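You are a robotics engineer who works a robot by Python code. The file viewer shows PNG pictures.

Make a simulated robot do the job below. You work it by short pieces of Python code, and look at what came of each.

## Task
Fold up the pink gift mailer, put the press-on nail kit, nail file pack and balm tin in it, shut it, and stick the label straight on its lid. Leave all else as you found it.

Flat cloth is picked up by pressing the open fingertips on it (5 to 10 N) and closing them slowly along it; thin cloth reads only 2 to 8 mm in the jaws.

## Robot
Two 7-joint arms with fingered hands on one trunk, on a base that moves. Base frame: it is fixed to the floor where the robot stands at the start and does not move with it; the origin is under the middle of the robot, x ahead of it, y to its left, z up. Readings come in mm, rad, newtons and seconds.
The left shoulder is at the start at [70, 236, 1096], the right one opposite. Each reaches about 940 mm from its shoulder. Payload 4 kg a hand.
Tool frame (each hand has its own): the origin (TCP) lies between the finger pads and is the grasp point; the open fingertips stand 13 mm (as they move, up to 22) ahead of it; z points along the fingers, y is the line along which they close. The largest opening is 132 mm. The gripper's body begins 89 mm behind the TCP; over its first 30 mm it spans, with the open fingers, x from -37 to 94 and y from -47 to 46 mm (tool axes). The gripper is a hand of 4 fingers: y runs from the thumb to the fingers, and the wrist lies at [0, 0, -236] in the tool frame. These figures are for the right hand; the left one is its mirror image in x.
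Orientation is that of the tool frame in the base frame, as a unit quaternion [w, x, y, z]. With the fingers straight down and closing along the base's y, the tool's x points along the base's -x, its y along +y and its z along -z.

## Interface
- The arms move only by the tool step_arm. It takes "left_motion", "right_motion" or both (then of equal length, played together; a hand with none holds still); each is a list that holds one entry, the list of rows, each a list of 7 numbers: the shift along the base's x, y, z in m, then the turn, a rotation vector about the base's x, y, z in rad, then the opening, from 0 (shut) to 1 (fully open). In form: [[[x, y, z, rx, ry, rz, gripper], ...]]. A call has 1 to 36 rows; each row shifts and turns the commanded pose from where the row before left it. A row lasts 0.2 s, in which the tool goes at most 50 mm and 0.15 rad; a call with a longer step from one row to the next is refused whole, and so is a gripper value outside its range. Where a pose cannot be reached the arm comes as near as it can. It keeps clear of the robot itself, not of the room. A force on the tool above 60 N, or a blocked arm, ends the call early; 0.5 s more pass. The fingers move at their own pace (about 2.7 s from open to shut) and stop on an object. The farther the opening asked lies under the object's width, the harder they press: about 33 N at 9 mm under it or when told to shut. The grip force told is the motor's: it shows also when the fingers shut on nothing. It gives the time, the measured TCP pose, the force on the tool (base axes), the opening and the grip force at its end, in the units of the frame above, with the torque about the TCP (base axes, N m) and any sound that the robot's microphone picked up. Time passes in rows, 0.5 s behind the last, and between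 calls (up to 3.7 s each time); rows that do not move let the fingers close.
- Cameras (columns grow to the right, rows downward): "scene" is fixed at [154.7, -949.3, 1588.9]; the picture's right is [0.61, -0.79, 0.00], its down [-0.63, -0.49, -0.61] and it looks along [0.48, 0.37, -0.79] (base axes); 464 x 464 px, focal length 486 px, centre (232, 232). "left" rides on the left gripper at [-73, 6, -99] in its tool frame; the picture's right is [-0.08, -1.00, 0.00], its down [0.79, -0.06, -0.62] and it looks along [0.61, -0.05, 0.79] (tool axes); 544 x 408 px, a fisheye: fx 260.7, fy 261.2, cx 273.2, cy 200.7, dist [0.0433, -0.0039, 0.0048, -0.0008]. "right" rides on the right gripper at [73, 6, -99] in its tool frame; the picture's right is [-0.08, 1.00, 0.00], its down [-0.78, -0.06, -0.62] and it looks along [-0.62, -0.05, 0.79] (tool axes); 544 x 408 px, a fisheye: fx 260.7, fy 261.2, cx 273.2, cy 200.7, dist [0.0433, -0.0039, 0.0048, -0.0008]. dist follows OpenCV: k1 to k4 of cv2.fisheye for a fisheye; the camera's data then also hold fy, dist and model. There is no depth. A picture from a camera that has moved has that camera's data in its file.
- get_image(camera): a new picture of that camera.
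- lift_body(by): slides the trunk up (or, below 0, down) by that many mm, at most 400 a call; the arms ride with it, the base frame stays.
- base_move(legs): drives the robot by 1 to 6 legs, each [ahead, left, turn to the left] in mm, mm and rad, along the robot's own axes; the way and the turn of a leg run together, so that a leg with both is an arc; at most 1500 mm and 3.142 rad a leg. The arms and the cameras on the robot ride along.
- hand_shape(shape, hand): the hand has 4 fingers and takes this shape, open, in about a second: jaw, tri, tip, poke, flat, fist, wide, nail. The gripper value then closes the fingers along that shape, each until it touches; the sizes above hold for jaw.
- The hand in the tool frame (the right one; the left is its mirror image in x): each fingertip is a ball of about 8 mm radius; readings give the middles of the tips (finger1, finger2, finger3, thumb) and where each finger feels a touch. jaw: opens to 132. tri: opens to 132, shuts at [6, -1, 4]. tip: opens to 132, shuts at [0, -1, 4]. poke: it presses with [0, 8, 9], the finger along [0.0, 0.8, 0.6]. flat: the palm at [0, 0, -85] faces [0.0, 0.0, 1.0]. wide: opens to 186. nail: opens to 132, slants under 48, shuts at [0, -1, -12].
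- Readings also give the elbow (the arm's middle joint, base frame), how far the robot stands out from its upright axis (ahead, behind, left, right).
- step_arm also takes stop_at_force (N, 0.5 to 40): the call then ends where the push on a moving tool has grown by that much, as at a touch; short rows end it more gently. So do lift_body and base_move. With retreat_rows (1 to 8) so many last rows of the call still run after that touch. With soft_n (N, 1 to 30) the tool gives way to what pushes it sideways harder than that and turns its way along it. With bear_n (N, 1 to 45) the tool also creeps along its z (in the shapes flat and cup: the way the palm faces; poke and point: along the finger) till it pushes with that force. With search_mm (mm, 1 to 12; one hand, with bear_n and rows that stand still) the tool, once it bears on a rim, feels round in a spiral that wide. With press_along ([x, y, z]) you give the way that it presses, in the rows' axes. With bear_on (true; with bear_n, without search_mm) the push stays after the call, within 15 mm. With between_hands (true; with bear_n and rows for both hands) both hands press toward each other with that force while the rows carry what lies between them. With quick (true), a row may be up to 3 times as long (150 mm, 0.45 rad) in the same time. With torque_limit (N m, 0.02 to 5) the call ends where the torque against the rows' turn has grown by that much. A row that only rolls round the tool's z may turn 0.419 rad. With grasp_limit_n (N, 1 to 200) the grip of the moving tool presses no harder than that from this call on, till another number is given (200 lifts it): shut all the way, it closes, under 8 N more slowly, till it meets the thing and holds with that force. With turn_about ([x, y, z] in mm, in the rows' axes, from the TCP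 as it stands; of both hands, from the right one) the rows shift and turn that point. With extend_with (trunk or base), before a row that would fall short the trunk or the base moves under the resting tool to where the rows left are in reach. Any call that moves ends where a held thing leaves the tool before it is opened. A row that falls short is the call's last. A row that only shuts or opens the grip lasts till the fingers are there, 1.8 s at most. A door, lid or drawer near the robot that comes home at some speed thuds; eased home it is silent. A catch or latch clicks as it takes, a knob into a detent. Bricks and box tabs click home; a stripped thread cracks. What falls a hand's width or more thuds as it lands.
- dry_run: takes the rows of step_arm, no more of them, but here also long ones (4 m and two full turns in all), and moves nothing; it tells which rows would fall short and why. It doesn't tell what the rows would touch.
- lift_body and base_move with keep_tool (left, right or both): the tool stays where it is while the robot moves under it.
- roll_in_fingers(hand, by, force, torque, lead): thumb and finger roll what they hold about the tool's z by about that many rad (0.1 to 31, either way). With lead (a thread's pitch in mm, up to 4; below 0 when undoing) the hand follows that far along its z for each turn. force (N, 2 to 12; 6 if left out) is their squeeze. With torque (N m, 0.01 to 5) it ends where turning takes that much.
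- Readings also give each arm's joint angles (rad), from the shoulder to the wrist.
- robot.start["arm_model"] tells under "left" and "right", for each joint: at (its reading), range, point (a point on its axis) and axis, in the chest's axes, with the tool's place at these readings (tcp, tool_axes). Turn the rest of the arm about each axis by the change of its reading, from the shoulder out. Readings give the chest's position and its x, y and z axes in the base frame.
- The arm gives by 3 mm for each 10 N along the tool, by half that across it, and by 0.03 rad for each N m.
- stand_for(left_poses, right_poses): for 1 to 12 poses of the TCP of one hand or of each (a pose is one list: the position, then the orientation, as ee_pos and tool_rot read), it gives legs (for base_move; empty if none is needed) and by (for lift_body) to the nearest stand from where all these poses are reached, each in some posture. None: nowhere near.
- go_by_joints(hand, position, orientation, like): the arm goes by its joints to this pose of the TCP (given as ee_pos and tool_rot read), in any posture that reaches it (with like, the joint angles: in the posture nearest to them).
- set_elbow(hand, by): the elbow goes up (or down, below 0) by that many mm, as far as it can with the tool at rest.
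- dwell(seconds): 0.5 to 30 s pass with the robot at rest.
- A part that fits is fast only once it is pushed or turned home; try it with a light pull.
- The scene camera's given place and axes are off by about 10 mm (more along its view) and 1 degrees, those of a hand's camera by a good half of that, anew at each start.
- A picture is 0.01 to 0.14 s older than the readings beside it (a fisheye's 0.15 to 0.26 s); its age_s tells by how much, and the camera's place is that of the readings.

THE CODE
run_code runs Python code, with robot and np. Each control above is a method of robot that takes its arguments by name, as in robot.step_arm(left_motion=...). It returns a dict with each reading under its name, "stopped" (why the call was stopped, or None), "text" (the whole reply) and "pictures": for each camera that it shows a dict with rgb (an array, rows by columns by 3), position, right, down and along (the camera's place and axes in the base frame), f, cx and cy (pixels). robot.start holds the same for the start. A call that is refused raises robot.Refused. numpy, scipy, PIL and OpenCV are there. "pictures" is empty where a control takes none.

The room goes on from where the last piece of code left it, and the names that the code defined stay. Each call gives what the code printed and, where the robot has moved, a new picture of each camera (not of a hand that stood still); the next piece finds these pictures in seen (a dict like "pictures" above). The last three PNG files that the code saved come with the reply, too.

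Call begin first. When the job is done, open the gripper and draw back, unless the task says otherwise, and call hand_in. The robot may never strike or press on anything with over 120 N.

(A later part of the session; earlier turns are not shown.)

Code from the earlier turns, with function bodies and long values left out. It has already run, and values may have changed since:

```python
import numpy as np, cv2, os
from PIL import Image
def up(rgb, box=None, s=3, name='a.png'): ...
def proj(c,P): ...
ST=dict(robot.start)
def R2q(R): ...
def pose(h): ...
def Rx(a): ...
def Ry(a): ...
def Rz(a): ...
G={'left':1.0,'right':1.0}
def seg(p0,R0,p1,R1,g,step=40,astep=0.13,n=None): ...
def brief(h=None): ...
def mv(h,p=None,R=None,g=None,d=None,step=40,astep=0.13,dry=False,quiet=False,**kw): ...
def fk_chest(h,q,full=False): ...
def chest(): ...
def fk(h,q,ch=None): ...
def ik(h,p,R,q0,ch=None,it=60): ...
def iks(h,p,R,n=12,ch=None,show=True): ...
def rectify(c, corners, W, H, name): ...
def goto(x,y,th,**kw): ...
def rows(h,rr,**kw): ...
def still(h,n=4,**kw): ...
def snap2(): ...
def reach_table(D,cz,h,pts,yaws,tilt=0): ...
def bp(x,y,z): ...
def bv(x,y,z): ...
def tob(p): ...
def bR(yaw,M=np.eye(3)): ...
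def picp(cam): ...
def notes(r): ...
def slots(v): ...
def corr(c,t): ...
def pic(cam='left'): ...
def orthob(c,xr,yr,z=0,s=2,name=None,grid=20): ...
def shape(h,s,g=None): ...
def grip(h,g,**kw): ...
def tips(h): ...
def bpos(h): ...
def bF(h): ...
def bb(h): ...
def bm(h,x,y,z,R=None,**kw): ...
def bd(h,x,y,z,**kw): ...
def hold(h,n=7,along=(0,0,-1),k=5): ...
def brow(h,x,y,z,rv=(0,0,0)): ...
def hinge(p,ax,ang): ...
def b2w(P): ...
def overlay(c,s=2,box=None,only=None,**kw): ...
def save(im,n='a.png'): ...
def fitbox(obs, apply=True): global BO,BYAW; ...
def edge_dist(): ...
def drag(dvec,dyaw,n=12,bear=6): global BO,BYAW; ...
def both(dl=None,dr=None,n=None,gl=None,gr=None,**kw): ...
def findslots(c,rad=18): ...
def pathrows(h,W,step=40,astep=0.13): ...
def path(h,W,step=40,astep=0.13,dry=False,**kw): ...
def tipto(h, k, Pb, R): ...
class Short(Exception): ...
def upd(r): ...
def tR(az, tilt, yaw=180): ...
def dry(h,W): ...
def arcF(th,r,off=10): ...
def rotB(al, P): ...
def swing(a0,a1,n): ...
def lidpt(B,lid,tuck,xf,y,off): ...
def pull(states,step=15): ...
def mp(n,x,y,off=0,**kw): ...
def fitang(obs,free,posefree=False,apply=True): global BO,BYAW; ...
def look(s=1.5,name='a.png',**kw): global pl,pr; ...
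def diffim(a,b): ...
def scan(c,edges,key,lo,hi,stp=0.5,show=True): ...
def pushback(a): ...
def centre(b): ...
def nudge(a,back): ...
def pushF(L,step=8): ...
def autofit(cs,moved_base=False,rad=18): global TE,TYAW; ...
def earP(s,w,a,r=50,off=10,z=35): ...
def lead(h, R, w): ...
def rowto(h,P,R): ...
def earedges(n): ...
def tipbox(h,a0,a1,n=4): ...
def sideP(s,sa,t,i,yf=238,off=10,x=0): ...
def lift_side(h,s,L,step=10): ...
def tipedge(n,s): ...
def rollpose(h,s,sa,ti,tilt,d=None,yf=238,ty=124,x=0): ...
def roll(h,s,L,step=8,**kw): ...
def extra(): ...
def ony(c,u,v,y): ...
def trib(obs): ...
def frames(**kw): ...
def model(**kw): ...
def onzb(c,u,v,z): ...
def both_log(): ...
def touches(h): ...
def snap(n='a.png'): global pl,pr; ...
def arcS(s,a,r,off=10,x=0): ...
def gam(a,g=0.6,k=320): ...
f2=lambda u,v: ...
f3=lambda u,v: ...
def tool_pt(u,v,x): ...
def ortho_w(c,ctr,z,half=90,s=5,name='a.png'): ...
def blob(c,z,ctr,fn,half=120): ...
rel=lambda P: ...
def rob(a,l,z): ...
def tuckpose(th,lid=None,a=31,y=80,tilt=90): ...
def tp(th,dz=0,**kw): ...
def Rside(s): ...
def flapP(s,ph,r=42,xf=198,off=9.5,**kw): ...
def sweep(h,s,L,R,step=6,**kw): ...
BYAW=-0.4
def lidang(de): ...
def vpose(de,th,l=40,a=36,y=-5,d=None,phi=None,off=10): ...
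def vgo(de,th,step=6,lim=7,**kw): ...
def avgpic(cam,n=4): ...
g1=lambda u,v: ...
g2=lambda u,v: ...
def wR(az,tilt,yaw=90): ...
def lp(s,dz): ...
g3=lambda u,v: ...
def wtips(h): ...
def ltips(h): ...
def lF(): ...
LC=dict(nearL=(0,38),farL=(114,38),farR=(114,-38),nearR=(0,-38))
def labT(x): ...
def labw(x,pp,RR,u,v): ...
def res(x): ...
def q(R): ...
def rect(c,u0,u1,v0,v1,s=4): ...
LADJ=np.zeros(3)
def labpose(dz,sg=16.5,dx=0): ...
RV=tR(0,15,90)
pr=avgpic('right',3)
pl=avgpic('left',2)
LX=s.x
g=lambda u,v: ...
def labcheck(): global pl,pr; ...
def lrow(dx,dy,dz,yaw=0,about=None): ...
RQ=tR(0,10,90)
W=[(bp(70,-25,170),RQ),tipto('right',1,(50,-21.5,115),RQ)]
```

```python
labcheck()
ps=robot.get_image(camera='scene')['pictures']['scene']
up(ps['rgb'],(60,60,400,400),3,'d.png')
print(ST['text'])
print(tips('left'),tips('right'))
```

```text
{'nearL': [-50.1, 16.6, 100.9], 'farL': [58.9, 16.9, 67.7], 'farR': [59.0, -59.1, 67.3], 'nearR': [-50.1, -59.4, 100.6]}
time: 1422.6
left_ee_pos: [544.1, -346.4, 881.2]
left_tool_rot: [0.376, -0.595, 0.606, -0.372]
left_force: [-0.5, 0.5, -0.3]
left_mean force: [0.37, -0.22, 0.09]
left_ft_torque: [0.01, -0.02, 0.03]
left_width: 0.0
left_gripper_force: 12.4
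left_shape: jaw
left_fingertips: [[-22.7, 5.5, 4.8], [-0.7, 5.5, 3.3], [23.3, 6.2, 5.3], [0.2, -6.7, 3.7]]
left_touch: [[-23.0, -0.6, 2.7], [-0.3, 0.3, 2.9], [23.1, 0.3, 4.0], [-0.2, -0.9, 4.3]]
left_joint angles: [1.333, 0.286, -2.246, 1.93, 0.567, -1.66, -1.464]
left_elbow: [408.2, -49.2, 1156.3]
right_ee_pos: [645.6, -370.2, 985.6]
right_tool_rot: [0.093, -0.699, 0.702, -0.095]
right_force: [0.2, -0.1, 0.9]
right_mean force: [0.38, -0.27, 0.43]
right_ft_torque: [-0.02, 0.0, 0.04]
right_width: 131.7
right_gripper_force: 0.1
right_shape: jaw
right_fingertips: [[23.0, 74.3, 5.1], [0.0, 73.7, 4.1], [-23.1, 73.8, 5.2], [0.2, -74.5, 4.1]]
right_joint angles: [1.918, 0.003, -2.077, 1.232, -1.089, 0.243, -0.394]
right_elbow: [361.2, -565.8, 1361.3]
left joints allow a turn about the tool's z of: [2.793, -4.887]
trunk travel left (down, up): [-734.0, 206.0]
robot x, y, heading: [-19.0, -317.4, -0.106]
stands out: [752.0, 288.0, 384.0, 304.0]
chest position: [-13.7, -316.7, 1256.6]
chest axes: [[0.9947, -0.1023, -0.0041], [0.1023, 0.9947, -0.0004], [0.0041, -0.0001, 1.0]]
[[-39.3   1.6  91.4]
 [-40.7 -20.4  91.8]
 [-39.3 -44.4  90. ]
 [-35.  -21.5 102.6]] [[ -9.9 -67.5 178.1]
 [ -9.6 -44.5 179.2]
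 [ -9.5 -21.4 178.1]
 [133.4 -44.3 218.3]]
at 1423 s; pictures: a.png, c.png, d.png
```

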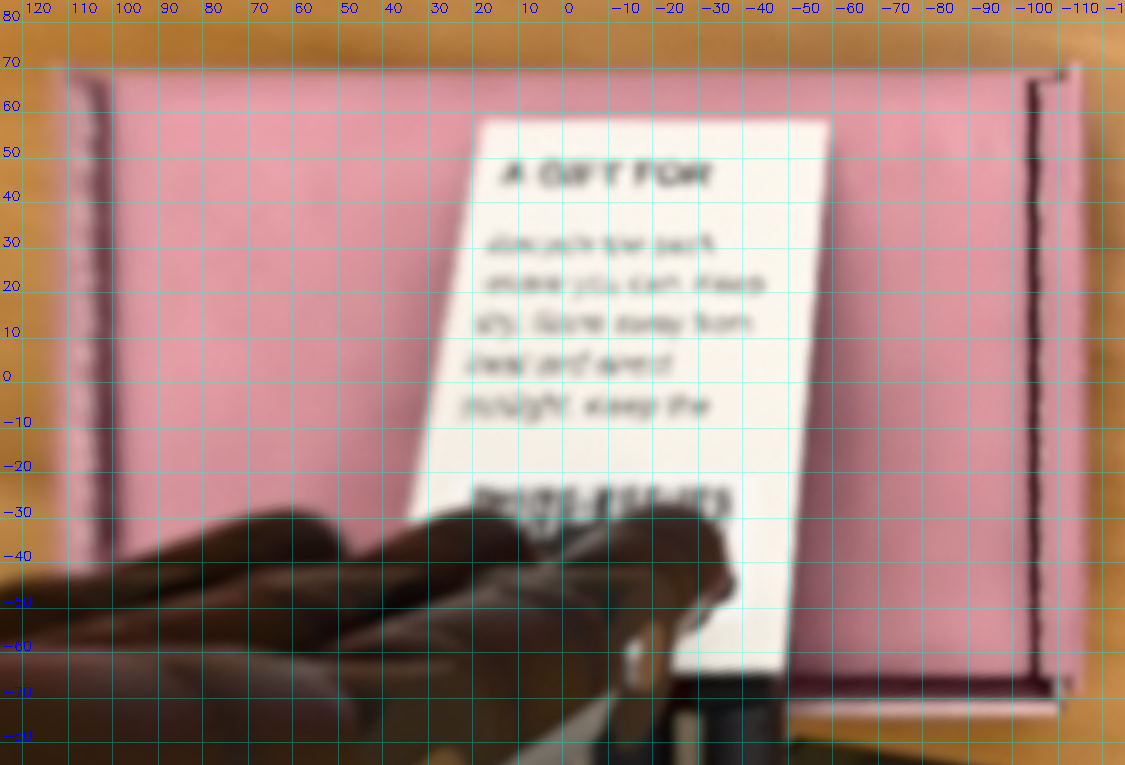

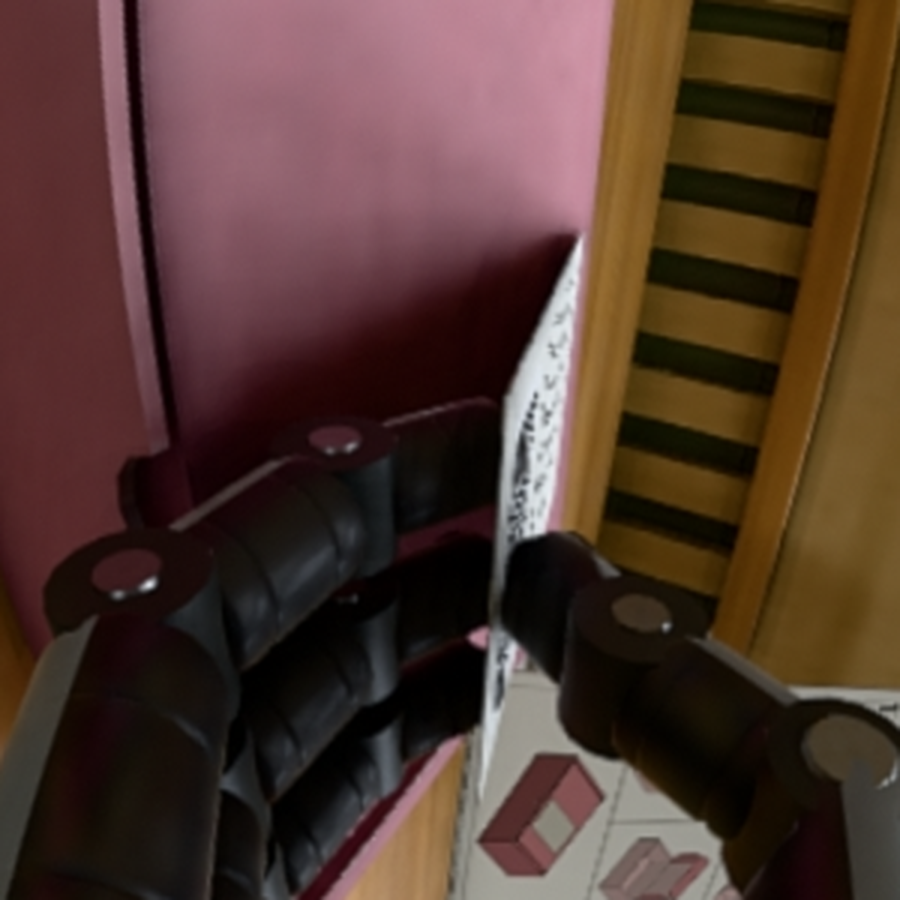

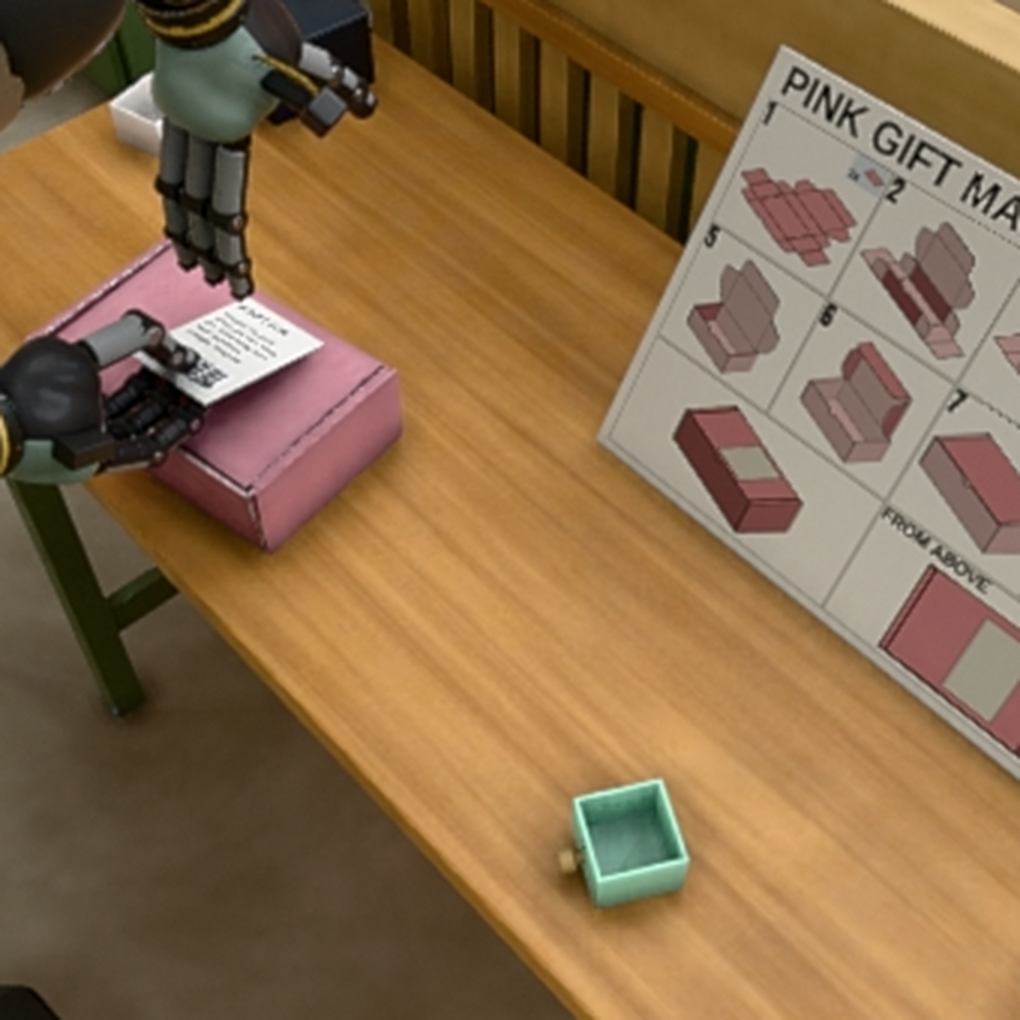

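```python
FT=np.array([0,10.,5])
def pinpose(P,R,ft=FT): return (bp(*P)-R@ft,R)
for nm,R in [('0,10,90',tR(0,10,90)),('0,15,90',tR(0,15,90)),('0,20,90',tR(0,20,90)),('45,20,45',tR(45,20,45)),('90,20,0',tR(90,20,0)),('90,20,90',tR(90,20,90)),('60,20,90',tR(60,20,90)),('90,25,45',tR(90,25,45)),('60,25,180',tR(60,25,180))]:
    print(nm,end=' ')
    dry('right',[pinpose((48,-21.5,170),R),pinpose((48,-21.5,120),R),pinpose((48,-21.5,74),R)])
for j in robot.start['arm_model']['right']['joints'] if 'joints' in robot.start['arm_model']['right'] else robot.start['arm_model']['right']:
    print(j)
```

```text
0,10,90 3 | every row is in reach
0,15,90 3 | every row is in reach
0,20,90 3 | every row is in reach
45,20,45 3 | every row is in reach
90,20,0 4 | every row is in reach
90,20,90 6 | every row is in reach
60,20,90 5 | every row is in reach
90,25,45 5 | every row is in reach
60,25,180 9 | every row is in reach
at
range
point
axis
slides
tcp
tool_axes
at 1423 s; pictures: scene
```

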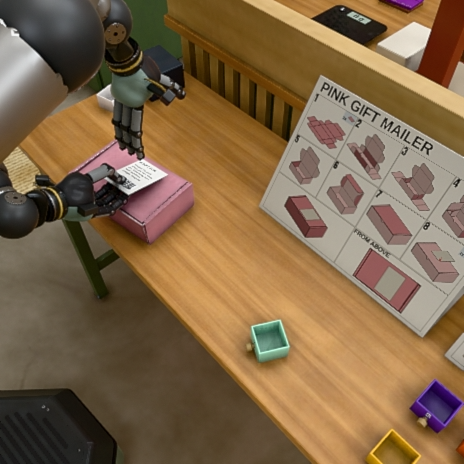

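```python
grip('right',0.03); still('right',6)
print(ST['right_fingertips'],ST['right_width'])
RQ=tR(0,10,90)
W=[tipto('right',1,(48,-21.5,170),RQ),tipto('right',1,(48,-21.5,110),RQ)]
if dry('right',W):
    path('right',W,step=15,stop_at_force=4)
print(tips('right')); bb('left')
pr=pic('right'); pl=pic('left'); ps=robot.get_image(camera='scene')['pictures']['scene']
up(ps['rgb'],(60,60,260,260),5,'d.png')
```

```text
[[22.7, 10.3, 4.8], [-0.3, 10.0, 5.1], [-23.1, 10.0, 4.8], [-0.5, -12.5, 2.7]] 5.2
2 | every row is in reach
right box [ 58.  -22.4 118.3] F [-0.3 -0.6 -0.4] w 5.2 gf 0.0 | stop: 
[[ 48.4 -45.  111.8]
 [ 49.  -22.  111.6]
 [ 49.1   0.8 111.8]
 [ 70.7 -22.  117.8]]
left box [-41.6 -20.7  98.4] F [0.2 0.1 0.7] w 0.0 gf 11.9 | stop:
at 1434 s; pictures: scene, right, d.png
```

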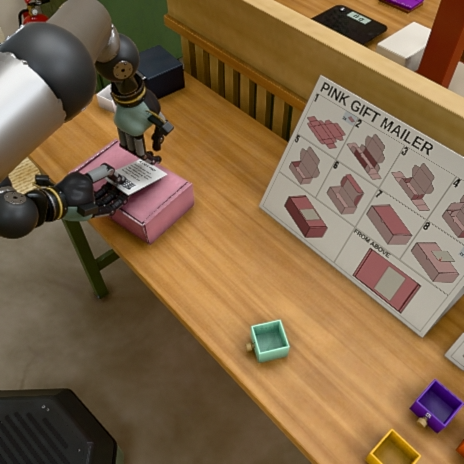

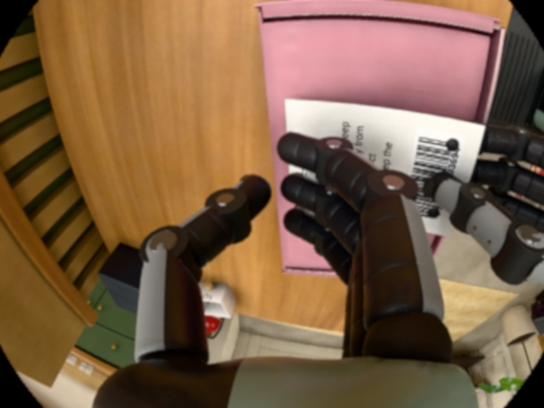

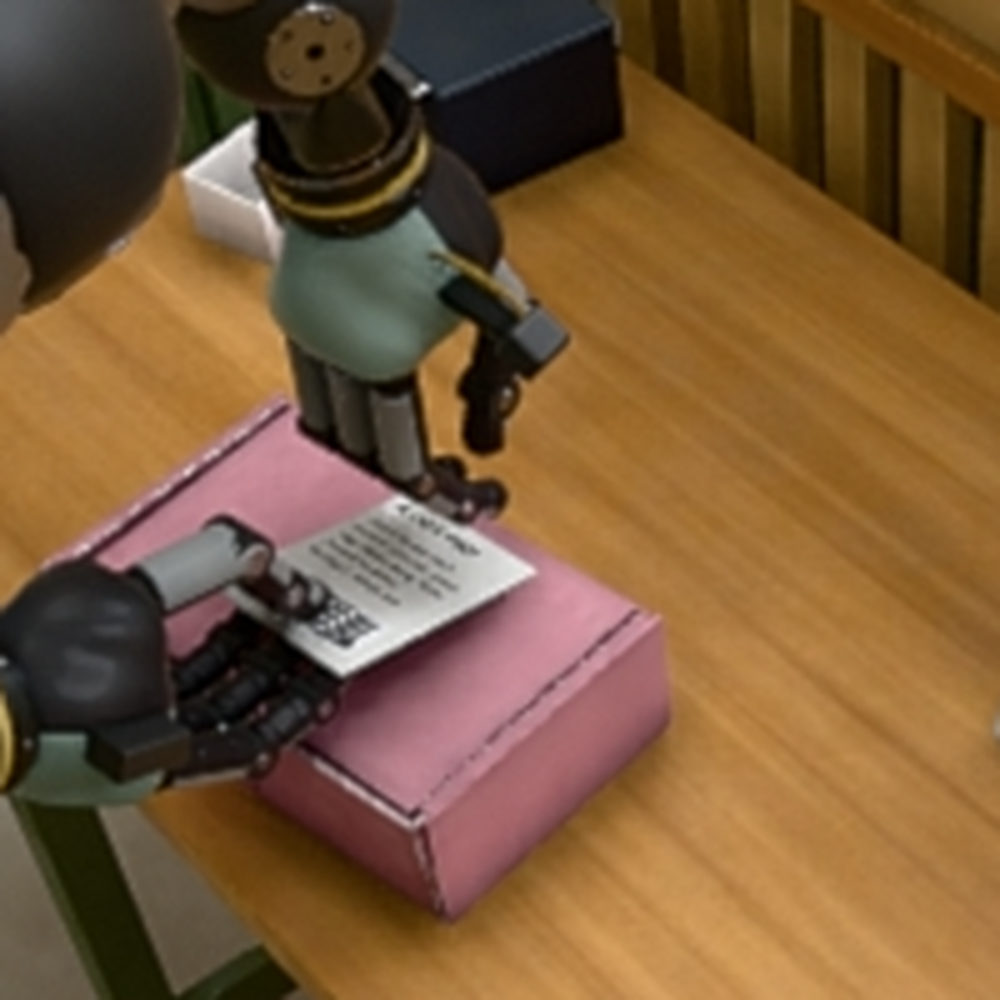

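```python
RQ=tR(0,5,90)
W=[tipto('right',1,(48,-21.5,90),RQ)]
if dry('right',W+[tipto('right',1,(48,-21.5,72),RQ)]):
    path('right',W,step=10,stop_at_force=3)
    print(tips('right'))
    rows('right',[brow('right',0,0,-1.5)]*12,stop_at_force=2); bb('right'); bb('left')
print(tips('right')); touches('right'); touches('left'); extra()
pr=pic('right'); pl=pic('left'); up(pl['rgb'],(100,0,400,300),3,'c.png')
```

```text
2 | every row is in reach
right box [ 56.6 -21.   96.7] F [ 0.   0.  -0.8] w 5.2 gf 0.0 | stop: 
[[ 46.8 -43.7  90.9]
 [ 47.1 -20.7  90.8]
 [ 47.1   2.1  91.2]
 [ 69.3 -20.5  95.1]]
right box [ 56.2 -21.7  86. ] F [ 0.  -0.4  0.4] w 5.3 gf 0.0 | stop: stopped in row 9 (right hand): the force on the tool changed by as muc
left box [-40.8 -19.2  98.1] F [ 0.5  0.6 -0.6] w 0.0 gf 12.3 | stop: stopped in row 9 (right hand): the force on the tool changed by as muc
[[ 46.3 -44.4  80.2]
 [ 46.6 -21.4  80.1]
 [ 46.6   1.4  80.5]
 [ 68.8 -21.2  84.4]]
left 0 touch [-37.6   3.8  96.5] dir [0.33 0.02 0.94] r 6.1
left 1 touch [-37.6 -19.4  95.9] dir [ 0.35 -0.01  0.94] r 5.3
left 2 touch [-38.3 -41.5  96.6] dir [0.47 0.07 0.88] r 5.8
left 3 touch [-36.6 -18.9  96.4] dir [-0.32  0.1  -0.94] r 6.5
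["stopped in row 9 (right hand): the force on the tool changed by as much as was asked; the commanded pose now lies on the row's line, as far along as the tool got"]
at 1438 s; pictures: scene, right, c.png
```

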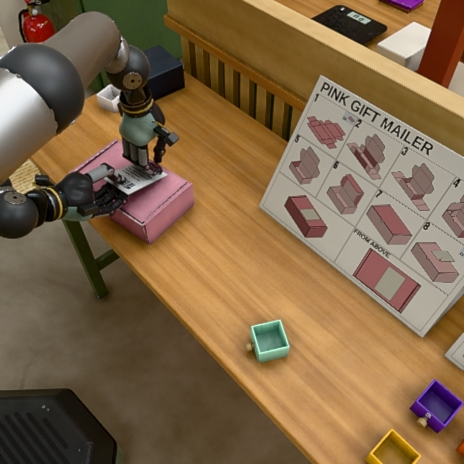

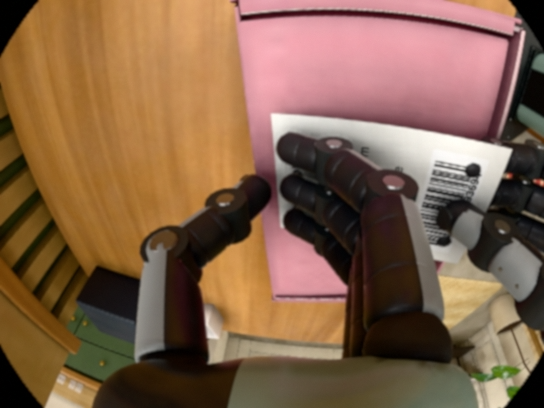

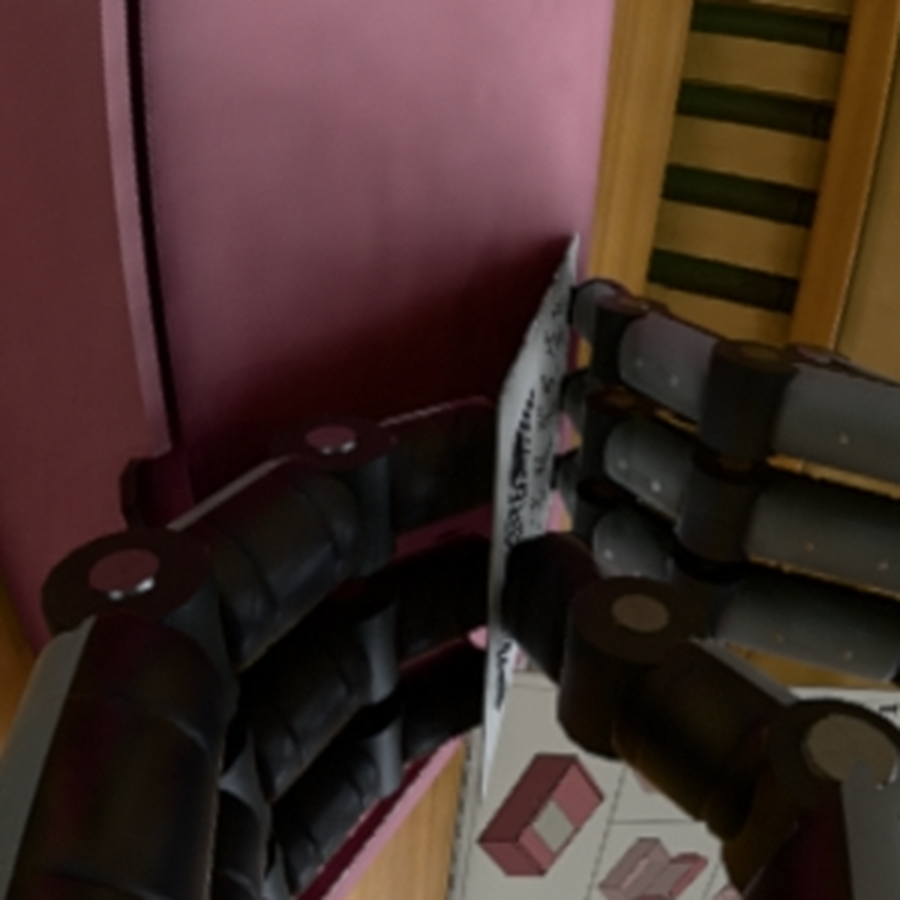

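```python
labcheck(); Image.open('b.png').save('c.png')
p,R=pose('left'); print((Rz(BYAW).T@R).round(3))
```

```text
{'nearL': [-49.7, 18.6, 100.8], 'farL': [59.4, 19.0, 67.6], 'farR': [59.5, -57.0, 67.3], 'nearR': [-49.5, -57.4, 100.5]}
[[-0.002 -0.44   0.898]
 [-1.     0.012  0.004]
 [-0.012 -0.898 -0.44 ]]
at 1438 s; pictures: b.png, a.png, c.png
```

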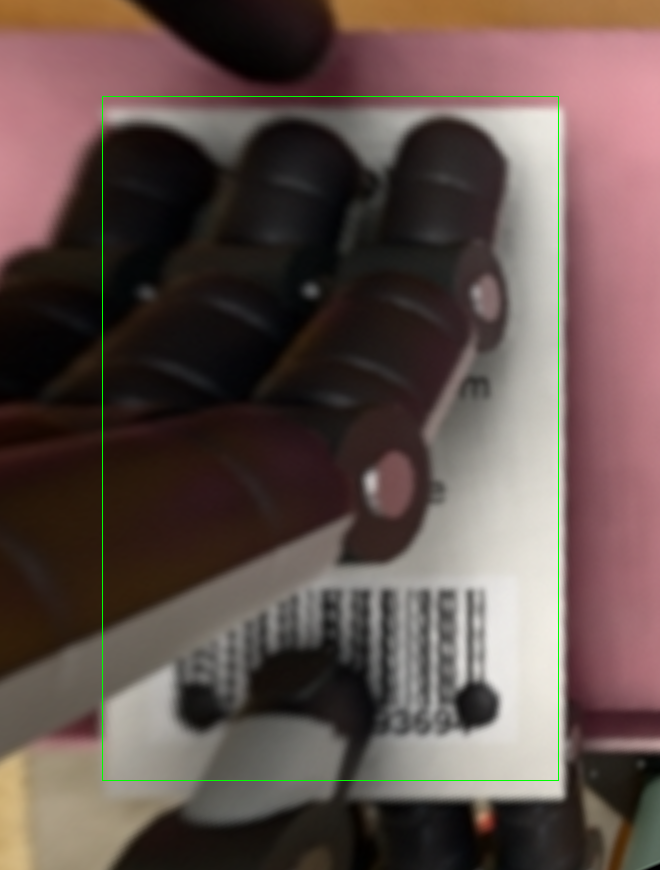

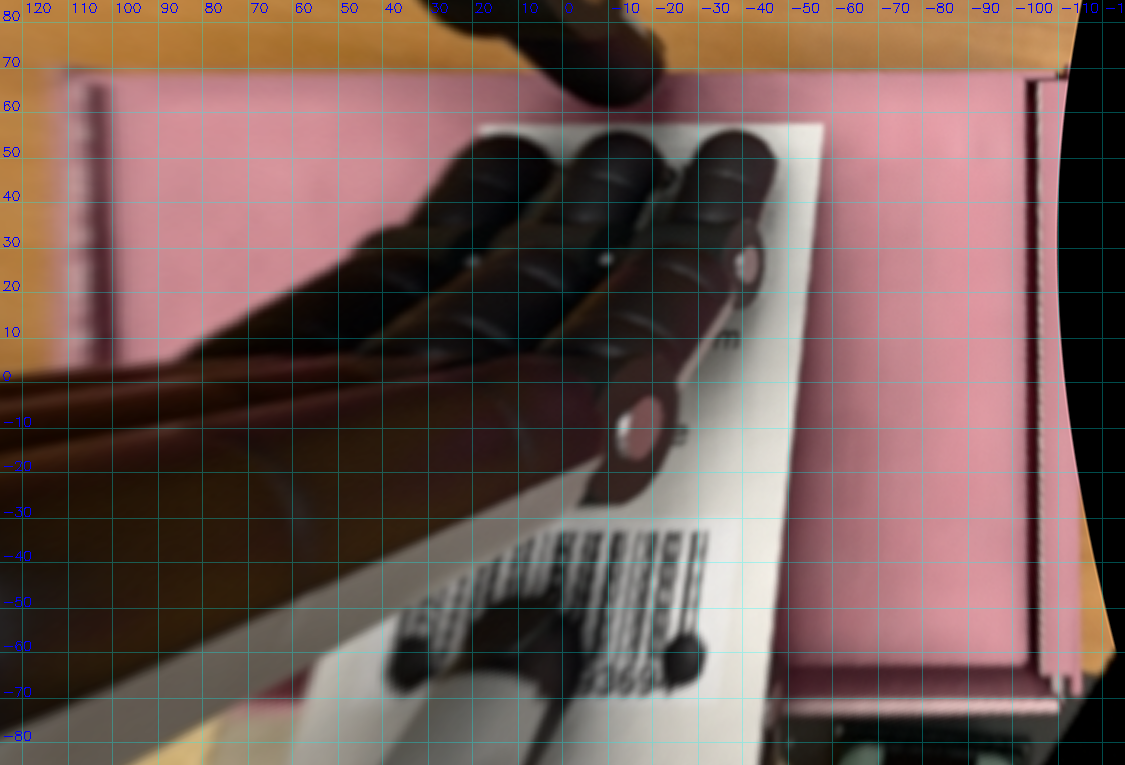

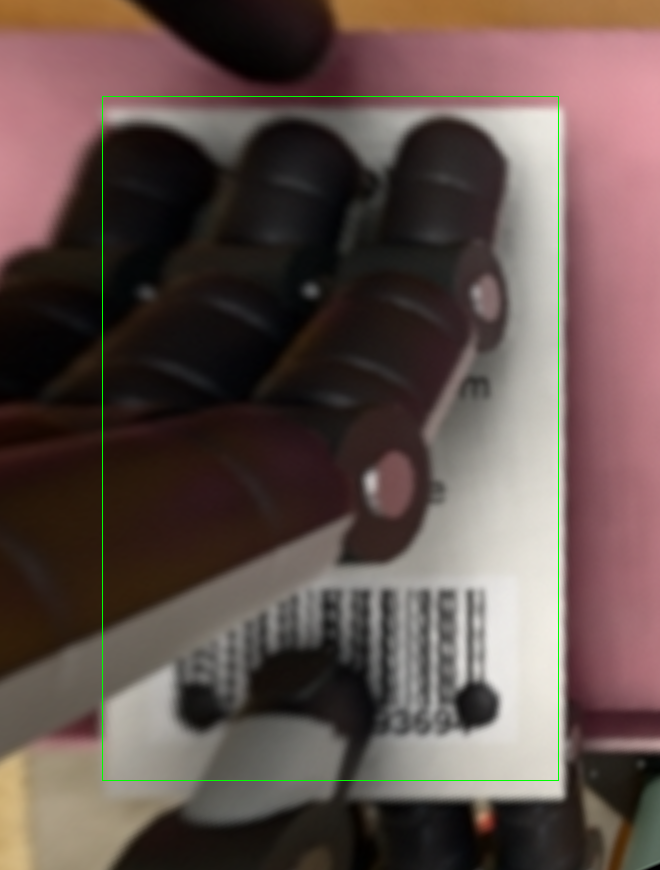

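```python
hold('right',4,k=8); print(tips('right')); touches('right'); bb('left')
rows('left',[[0,0,0,0,0,0,0.03],[0,0,0,0,0,0,0.06],[0,0,0,0,0,0,0.06],[0,0,0,0,0,0,0.06]]); G['left']=0.06
bb('left'); bb('right'); print(tips('left')); touches('left'); print(tips('right')); extra()
labcheck()
```

```text
right box [ 56.7 -21.8  85.6] F [ 0.2 -0.3  3.8] w 4.5 gf 0.1 | stop: 
[[ 48.  -45.1  79.8]
 [ 48.4 -22.4  80.1]
 [ 48.2   1.6  80.4]
 [ 69.3 -21.3  84. ]]
right 0 touch [ 49.  -47.2  71.3] dir [ 0.11 -0.24 -0.96] r 8.8
right 1 touch [ 50.3 -22.5  71.3] dir [ 0.21 -0.01 -0.98] r 9.0
right 2 touch [48.6  0.7 70.8] dir [ 0.04 -0.09 -0.99] r 9.7
left box [-41.  -19.2  98.1] F [ 0.1  0.2 -0.2] w 0.0 gf 11.9 | stop: 
left box [-40.8 -19.2  98.1] F [-0.1  0.1 -0.2] w 7.3 gf 0.1 | stop: 
right box [ 57.5 -20.   85.4] F [ 1.3 -0.4  4.6] w 4.9 gf 0.1 | stop: 
[[-41.3   4.1  87.2]
 [-41.3 -19.7  86.6]
 [-39.9 -41.9  86.8]
 [-33.1 -19.  106.4]]
[[ 47.7 -44.   79.7]
 [ 48.1 -20.1  79.7]
 [ 48.2   3.2  79.4]
 [ 70.2 -19.5  83.8]]
[]
{'nearL': [-49.7, 18.7, 100.8], 'farL': [59.4, 18.9, 67.4], 'farR': [59.5, -57.1, 67.3], 'nearR': [-49.6, -57.3, 100.6]}
at 1442 s; pictures: scene, left, b.png, a.png, c.png
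```

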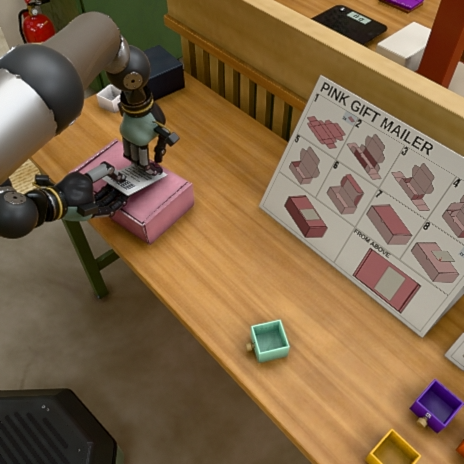

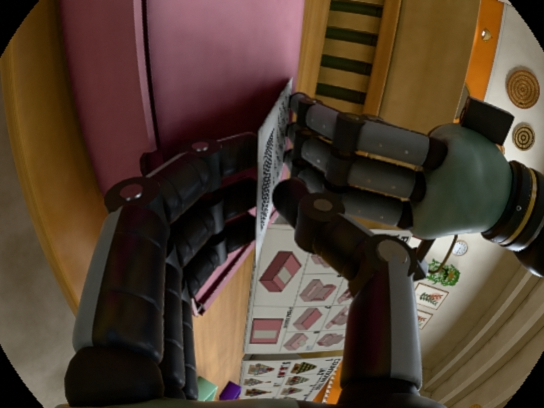

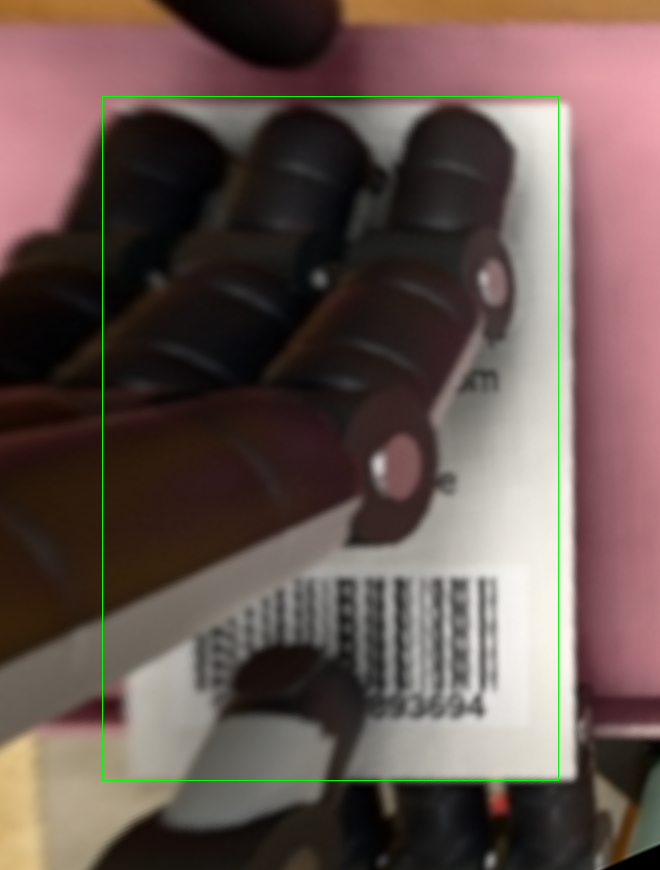

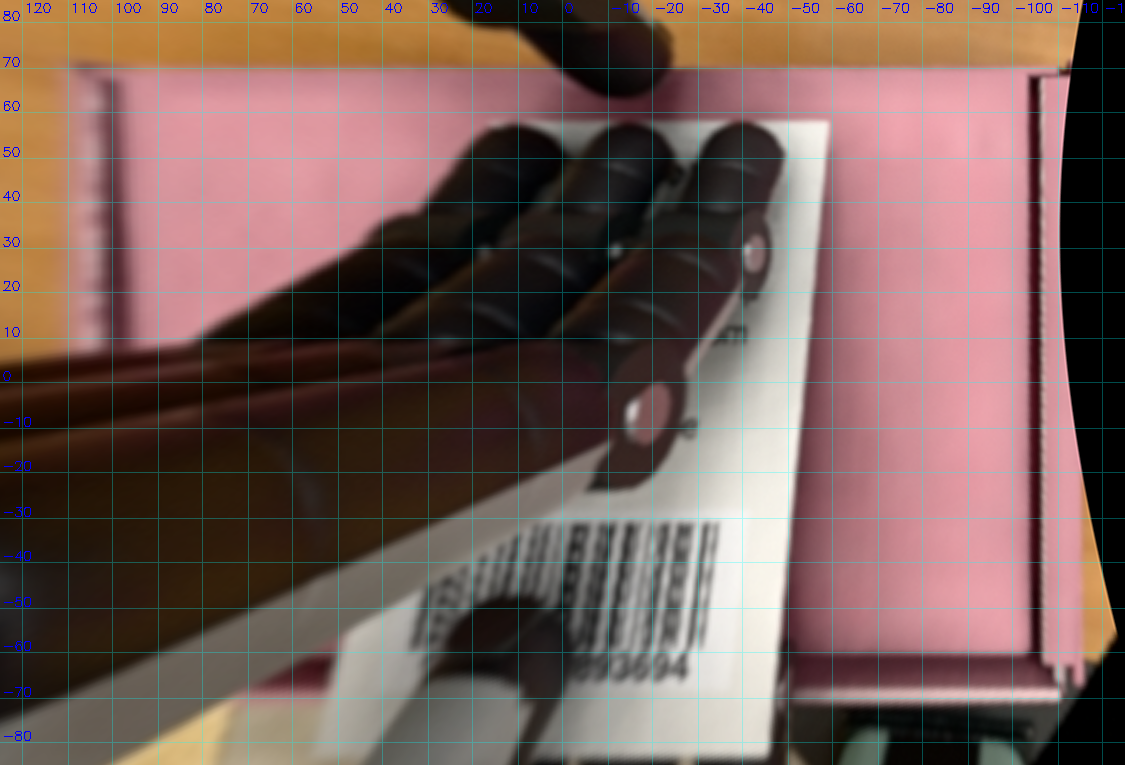

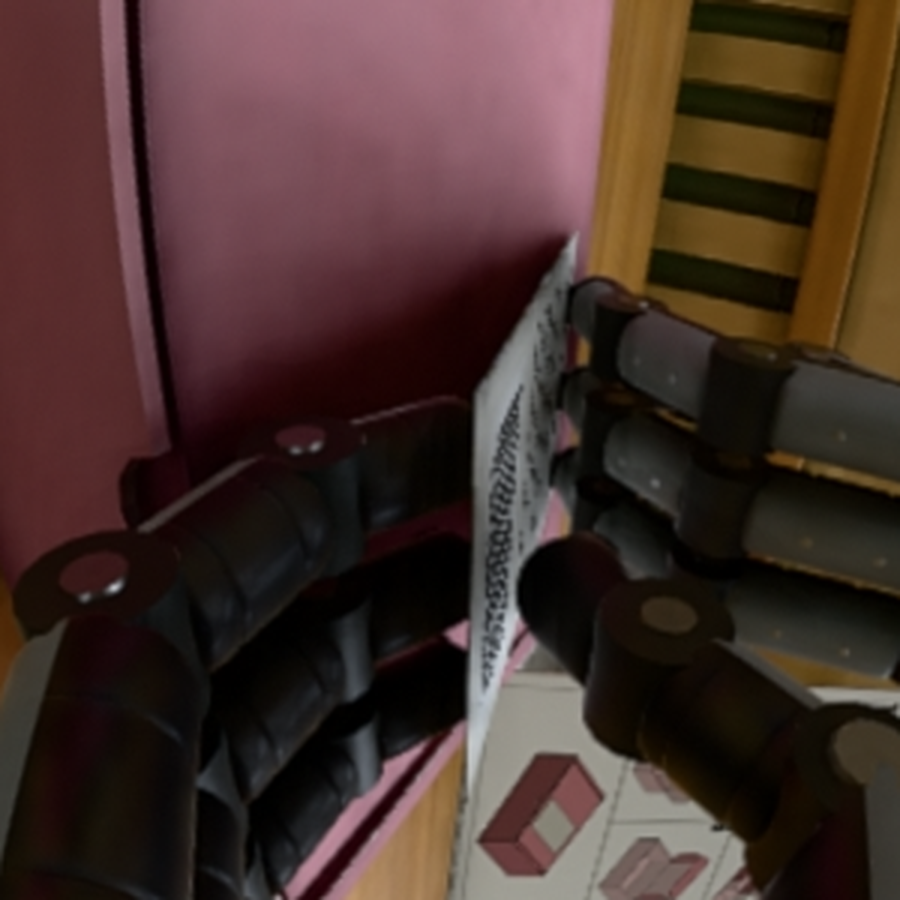

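```python
rows('left',[lrow(-1.2,0,0.2)]*10,stop_at_force=2.5); bb('left'); bb('right'); touches('left'); print(tips('left')); extra()
pl=pic('left'); up(pl['rgb'],(100,0,400,300),3,'c.png')
pr=avgpic('right',3); orthob(pr,(-85,85),(-125,125),68.5,4.5,'a.png',grid=10)
```

```text
left box [-51.9 -20.1 101.9] F [0.3 0.1 0.2] w 7.3 gf 0.0 | stop: 
right box [ 57.  -19.9  85.5] F [0.6 0.7 3.8] w 4.6 gf 0.1 | stop: 
[[-52.4   3.3  91. ]
 [-52.4 -20.5  90.4]
 [-51.  -42.7  90.6]
 [-44.2 -19.9 110.2]]
[]
at 1444 s; pictures: scene, left, c.png, a.png
```

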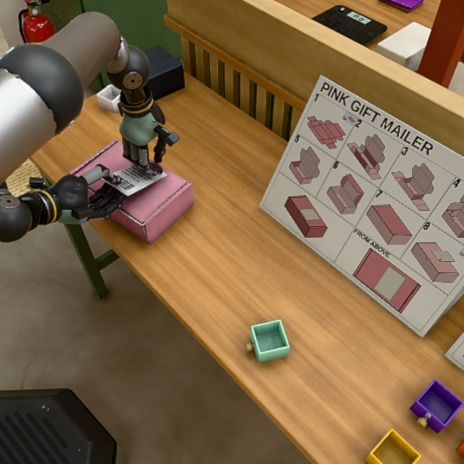

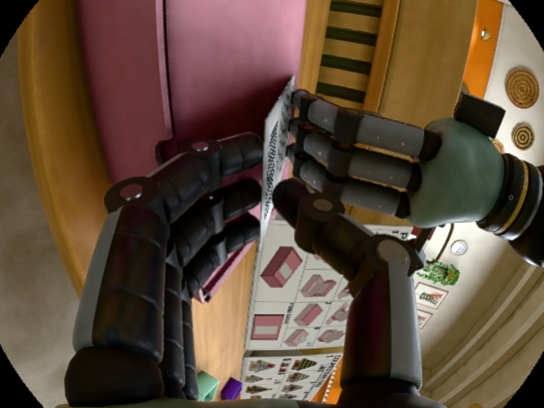

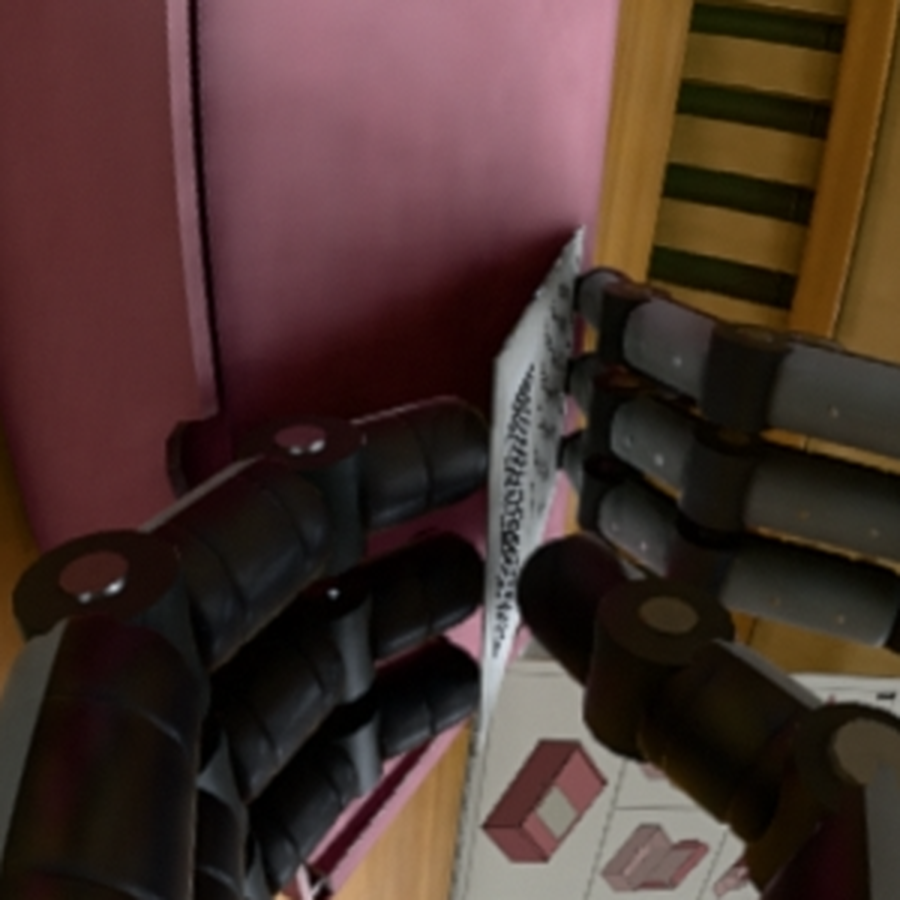

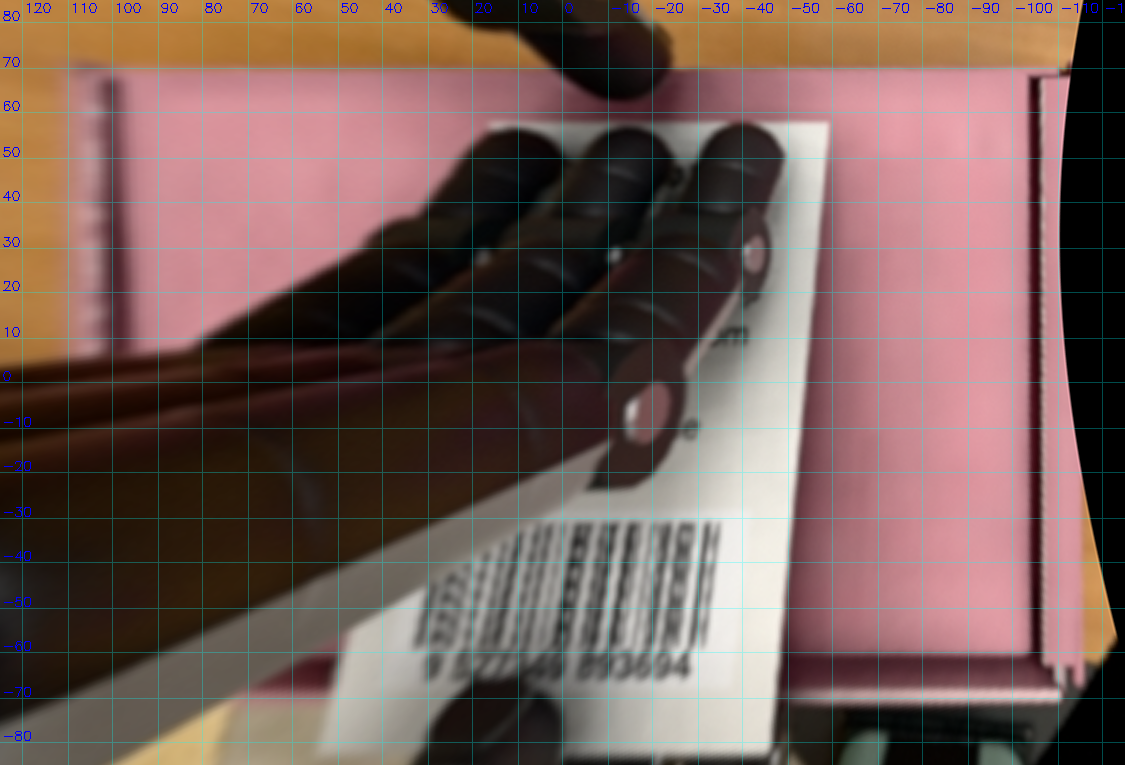

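```python
rows('left',[lrow(-1.0,0,-0.5)]*16,stop_at_force=2.5); bb('left'); bb('right'); touches('left'); print(tips('left')); print(tips('right')); extra()
pl=pic('left'); up(pl['rgb'],(100,0,400,300),3,'c.png')
pr=avgpic('right',3); orthob(pr,(-85,85),(-125,125),67.5,4.5,'a.png',grid=10)
```

```text
left box [-69.3 -19.9  93.3] F [ 0.1  0.  -0.2] w 6.9 gf 0.0 | stop: 
right box [ 56.2 -20.8  83.2] F [-0.6  0.1  3.8] w 4.9 gf 0.1 | stop: 
[[-70.3   5.   80.3]
 [-69.1 -19.5  79.5]
 [-70.2 -42.9  80.4]
 [-59.9 -20.8 103.3]]
[[ 46.4 -44.8  77.5]
 [ 46.8 -20.9  77.5]
 [ 46.9   2.4  77.2]
 [ 68.9 -20.3  81.6]]
[]
at 1448 s; pictures: scene, left, c.png, a.png
```

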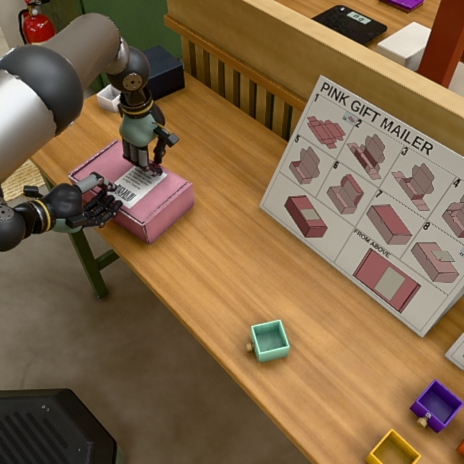

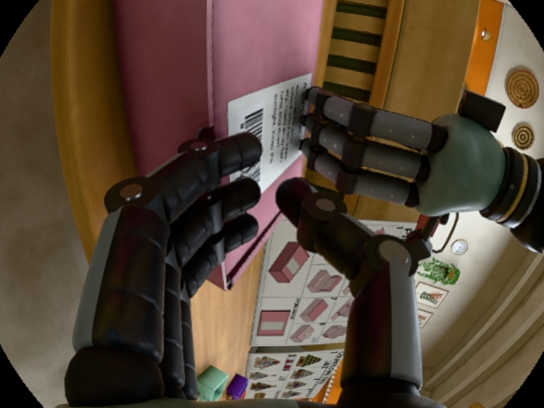

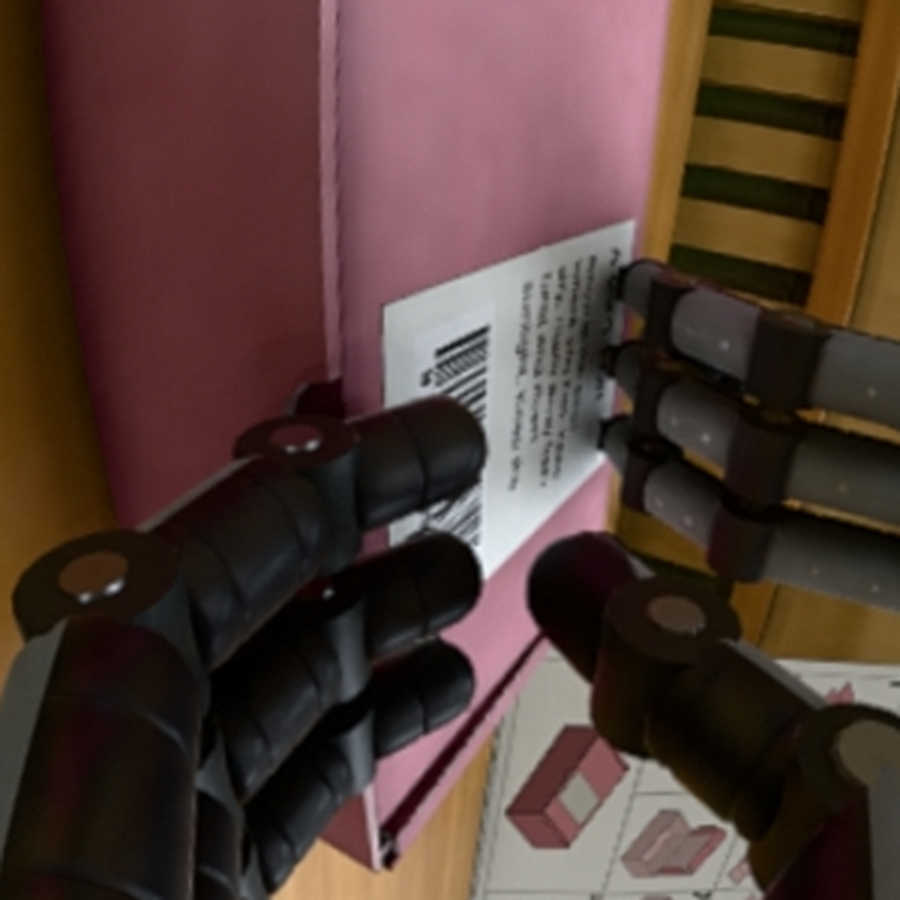

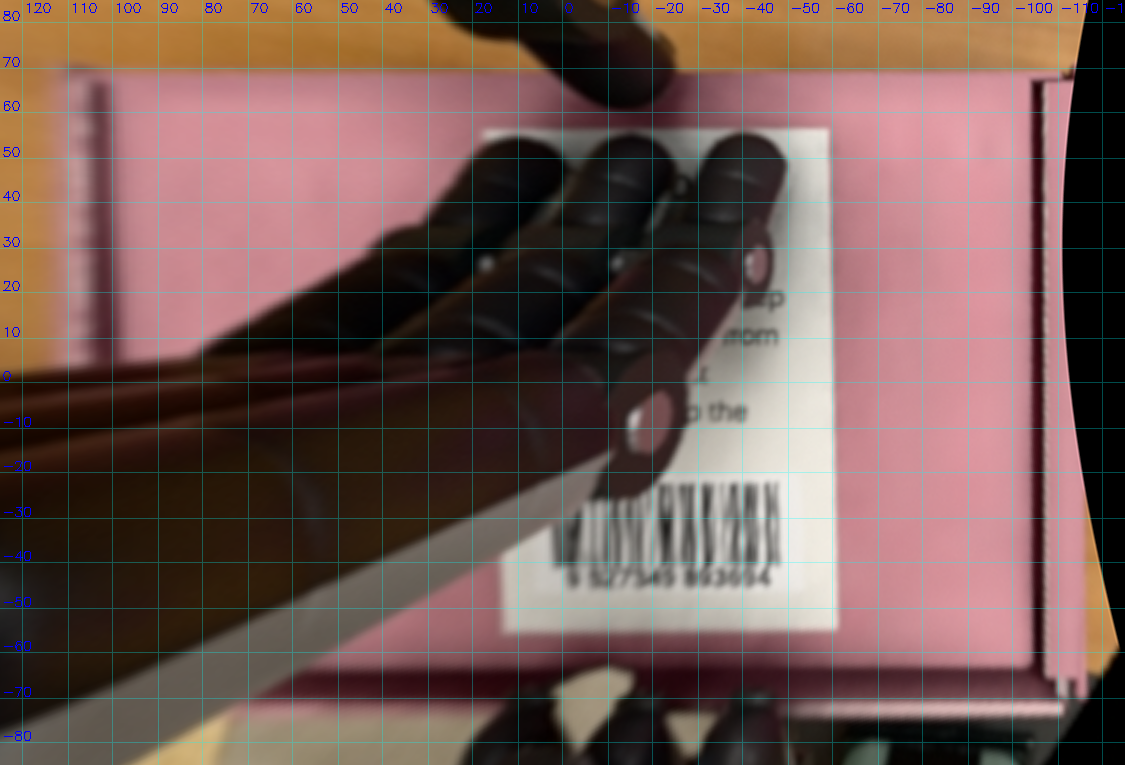

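```python
rows('left',[lrow(-4,0,4)]*3+[lrow(-10,8,6)]*5,stop_at_force=4); bb('left'); bb('right')
hold('right',8,k=10); print(tips('right')); touches('right'); extra()
rows('right',[brow('right',0,0,2)]*3+[brow('right',0,0,6)]*4); bb('right'); print(tips('right'))
pl=pic('left'); up(pl['rgb'],(100,0,400,300),3,'c.png')
pr=avgpic('right',3); orthob(pr,(-85,85),(-125,125),67.5,4.5,'a.png',grid=10)
```

```text
left box [-130.6   19.2  136.4] F [ 0.  -0.1  0.1] w 6.9 gf 0.1 | stop: 
right box [ 56.1 -20.8  83.1] F [-1.2  0.4  3.2] w 5.6 gf 0.0 | stop: 
right box [ 56.  -20.8  83. ] F [-1.9 -0.1  7.3] w 4.3 gf 0.1 | stop: 
[[ 46.3 -44.8  77.3]
 [ 46.6 -20.9  77.3]
 [ 46.7   2.4  77. ]
 [ 68.7 -20.3  81.4]]
right 0 touch [ 49.  -45.8  68.5] dir [ 0.3  -0.1  -0.95] r 9.2
right 1 touch [ 49.4 -22.8  68.2] dir [ 0.29 -0.19 -0.94] r 9.7
right 2 touch [49.2 -0.1 67.4] dir [ 0.25 -0.24 -0.94] r 10.2
[]
right box [ 55.6 -21.6 109.6] F [ 0.4  0.4 -0.9] w 5.4 gf 0.1 | stop: 
[[ 45.7 -45.6 103.9]
 [ 46.1 -21.7 103.9]
 [ 46.3   1.6 103.6]
 [ 68.2 -21.1 108. ]]
at 1456 s; pictures: scene, right, left, c.png, a.png
```

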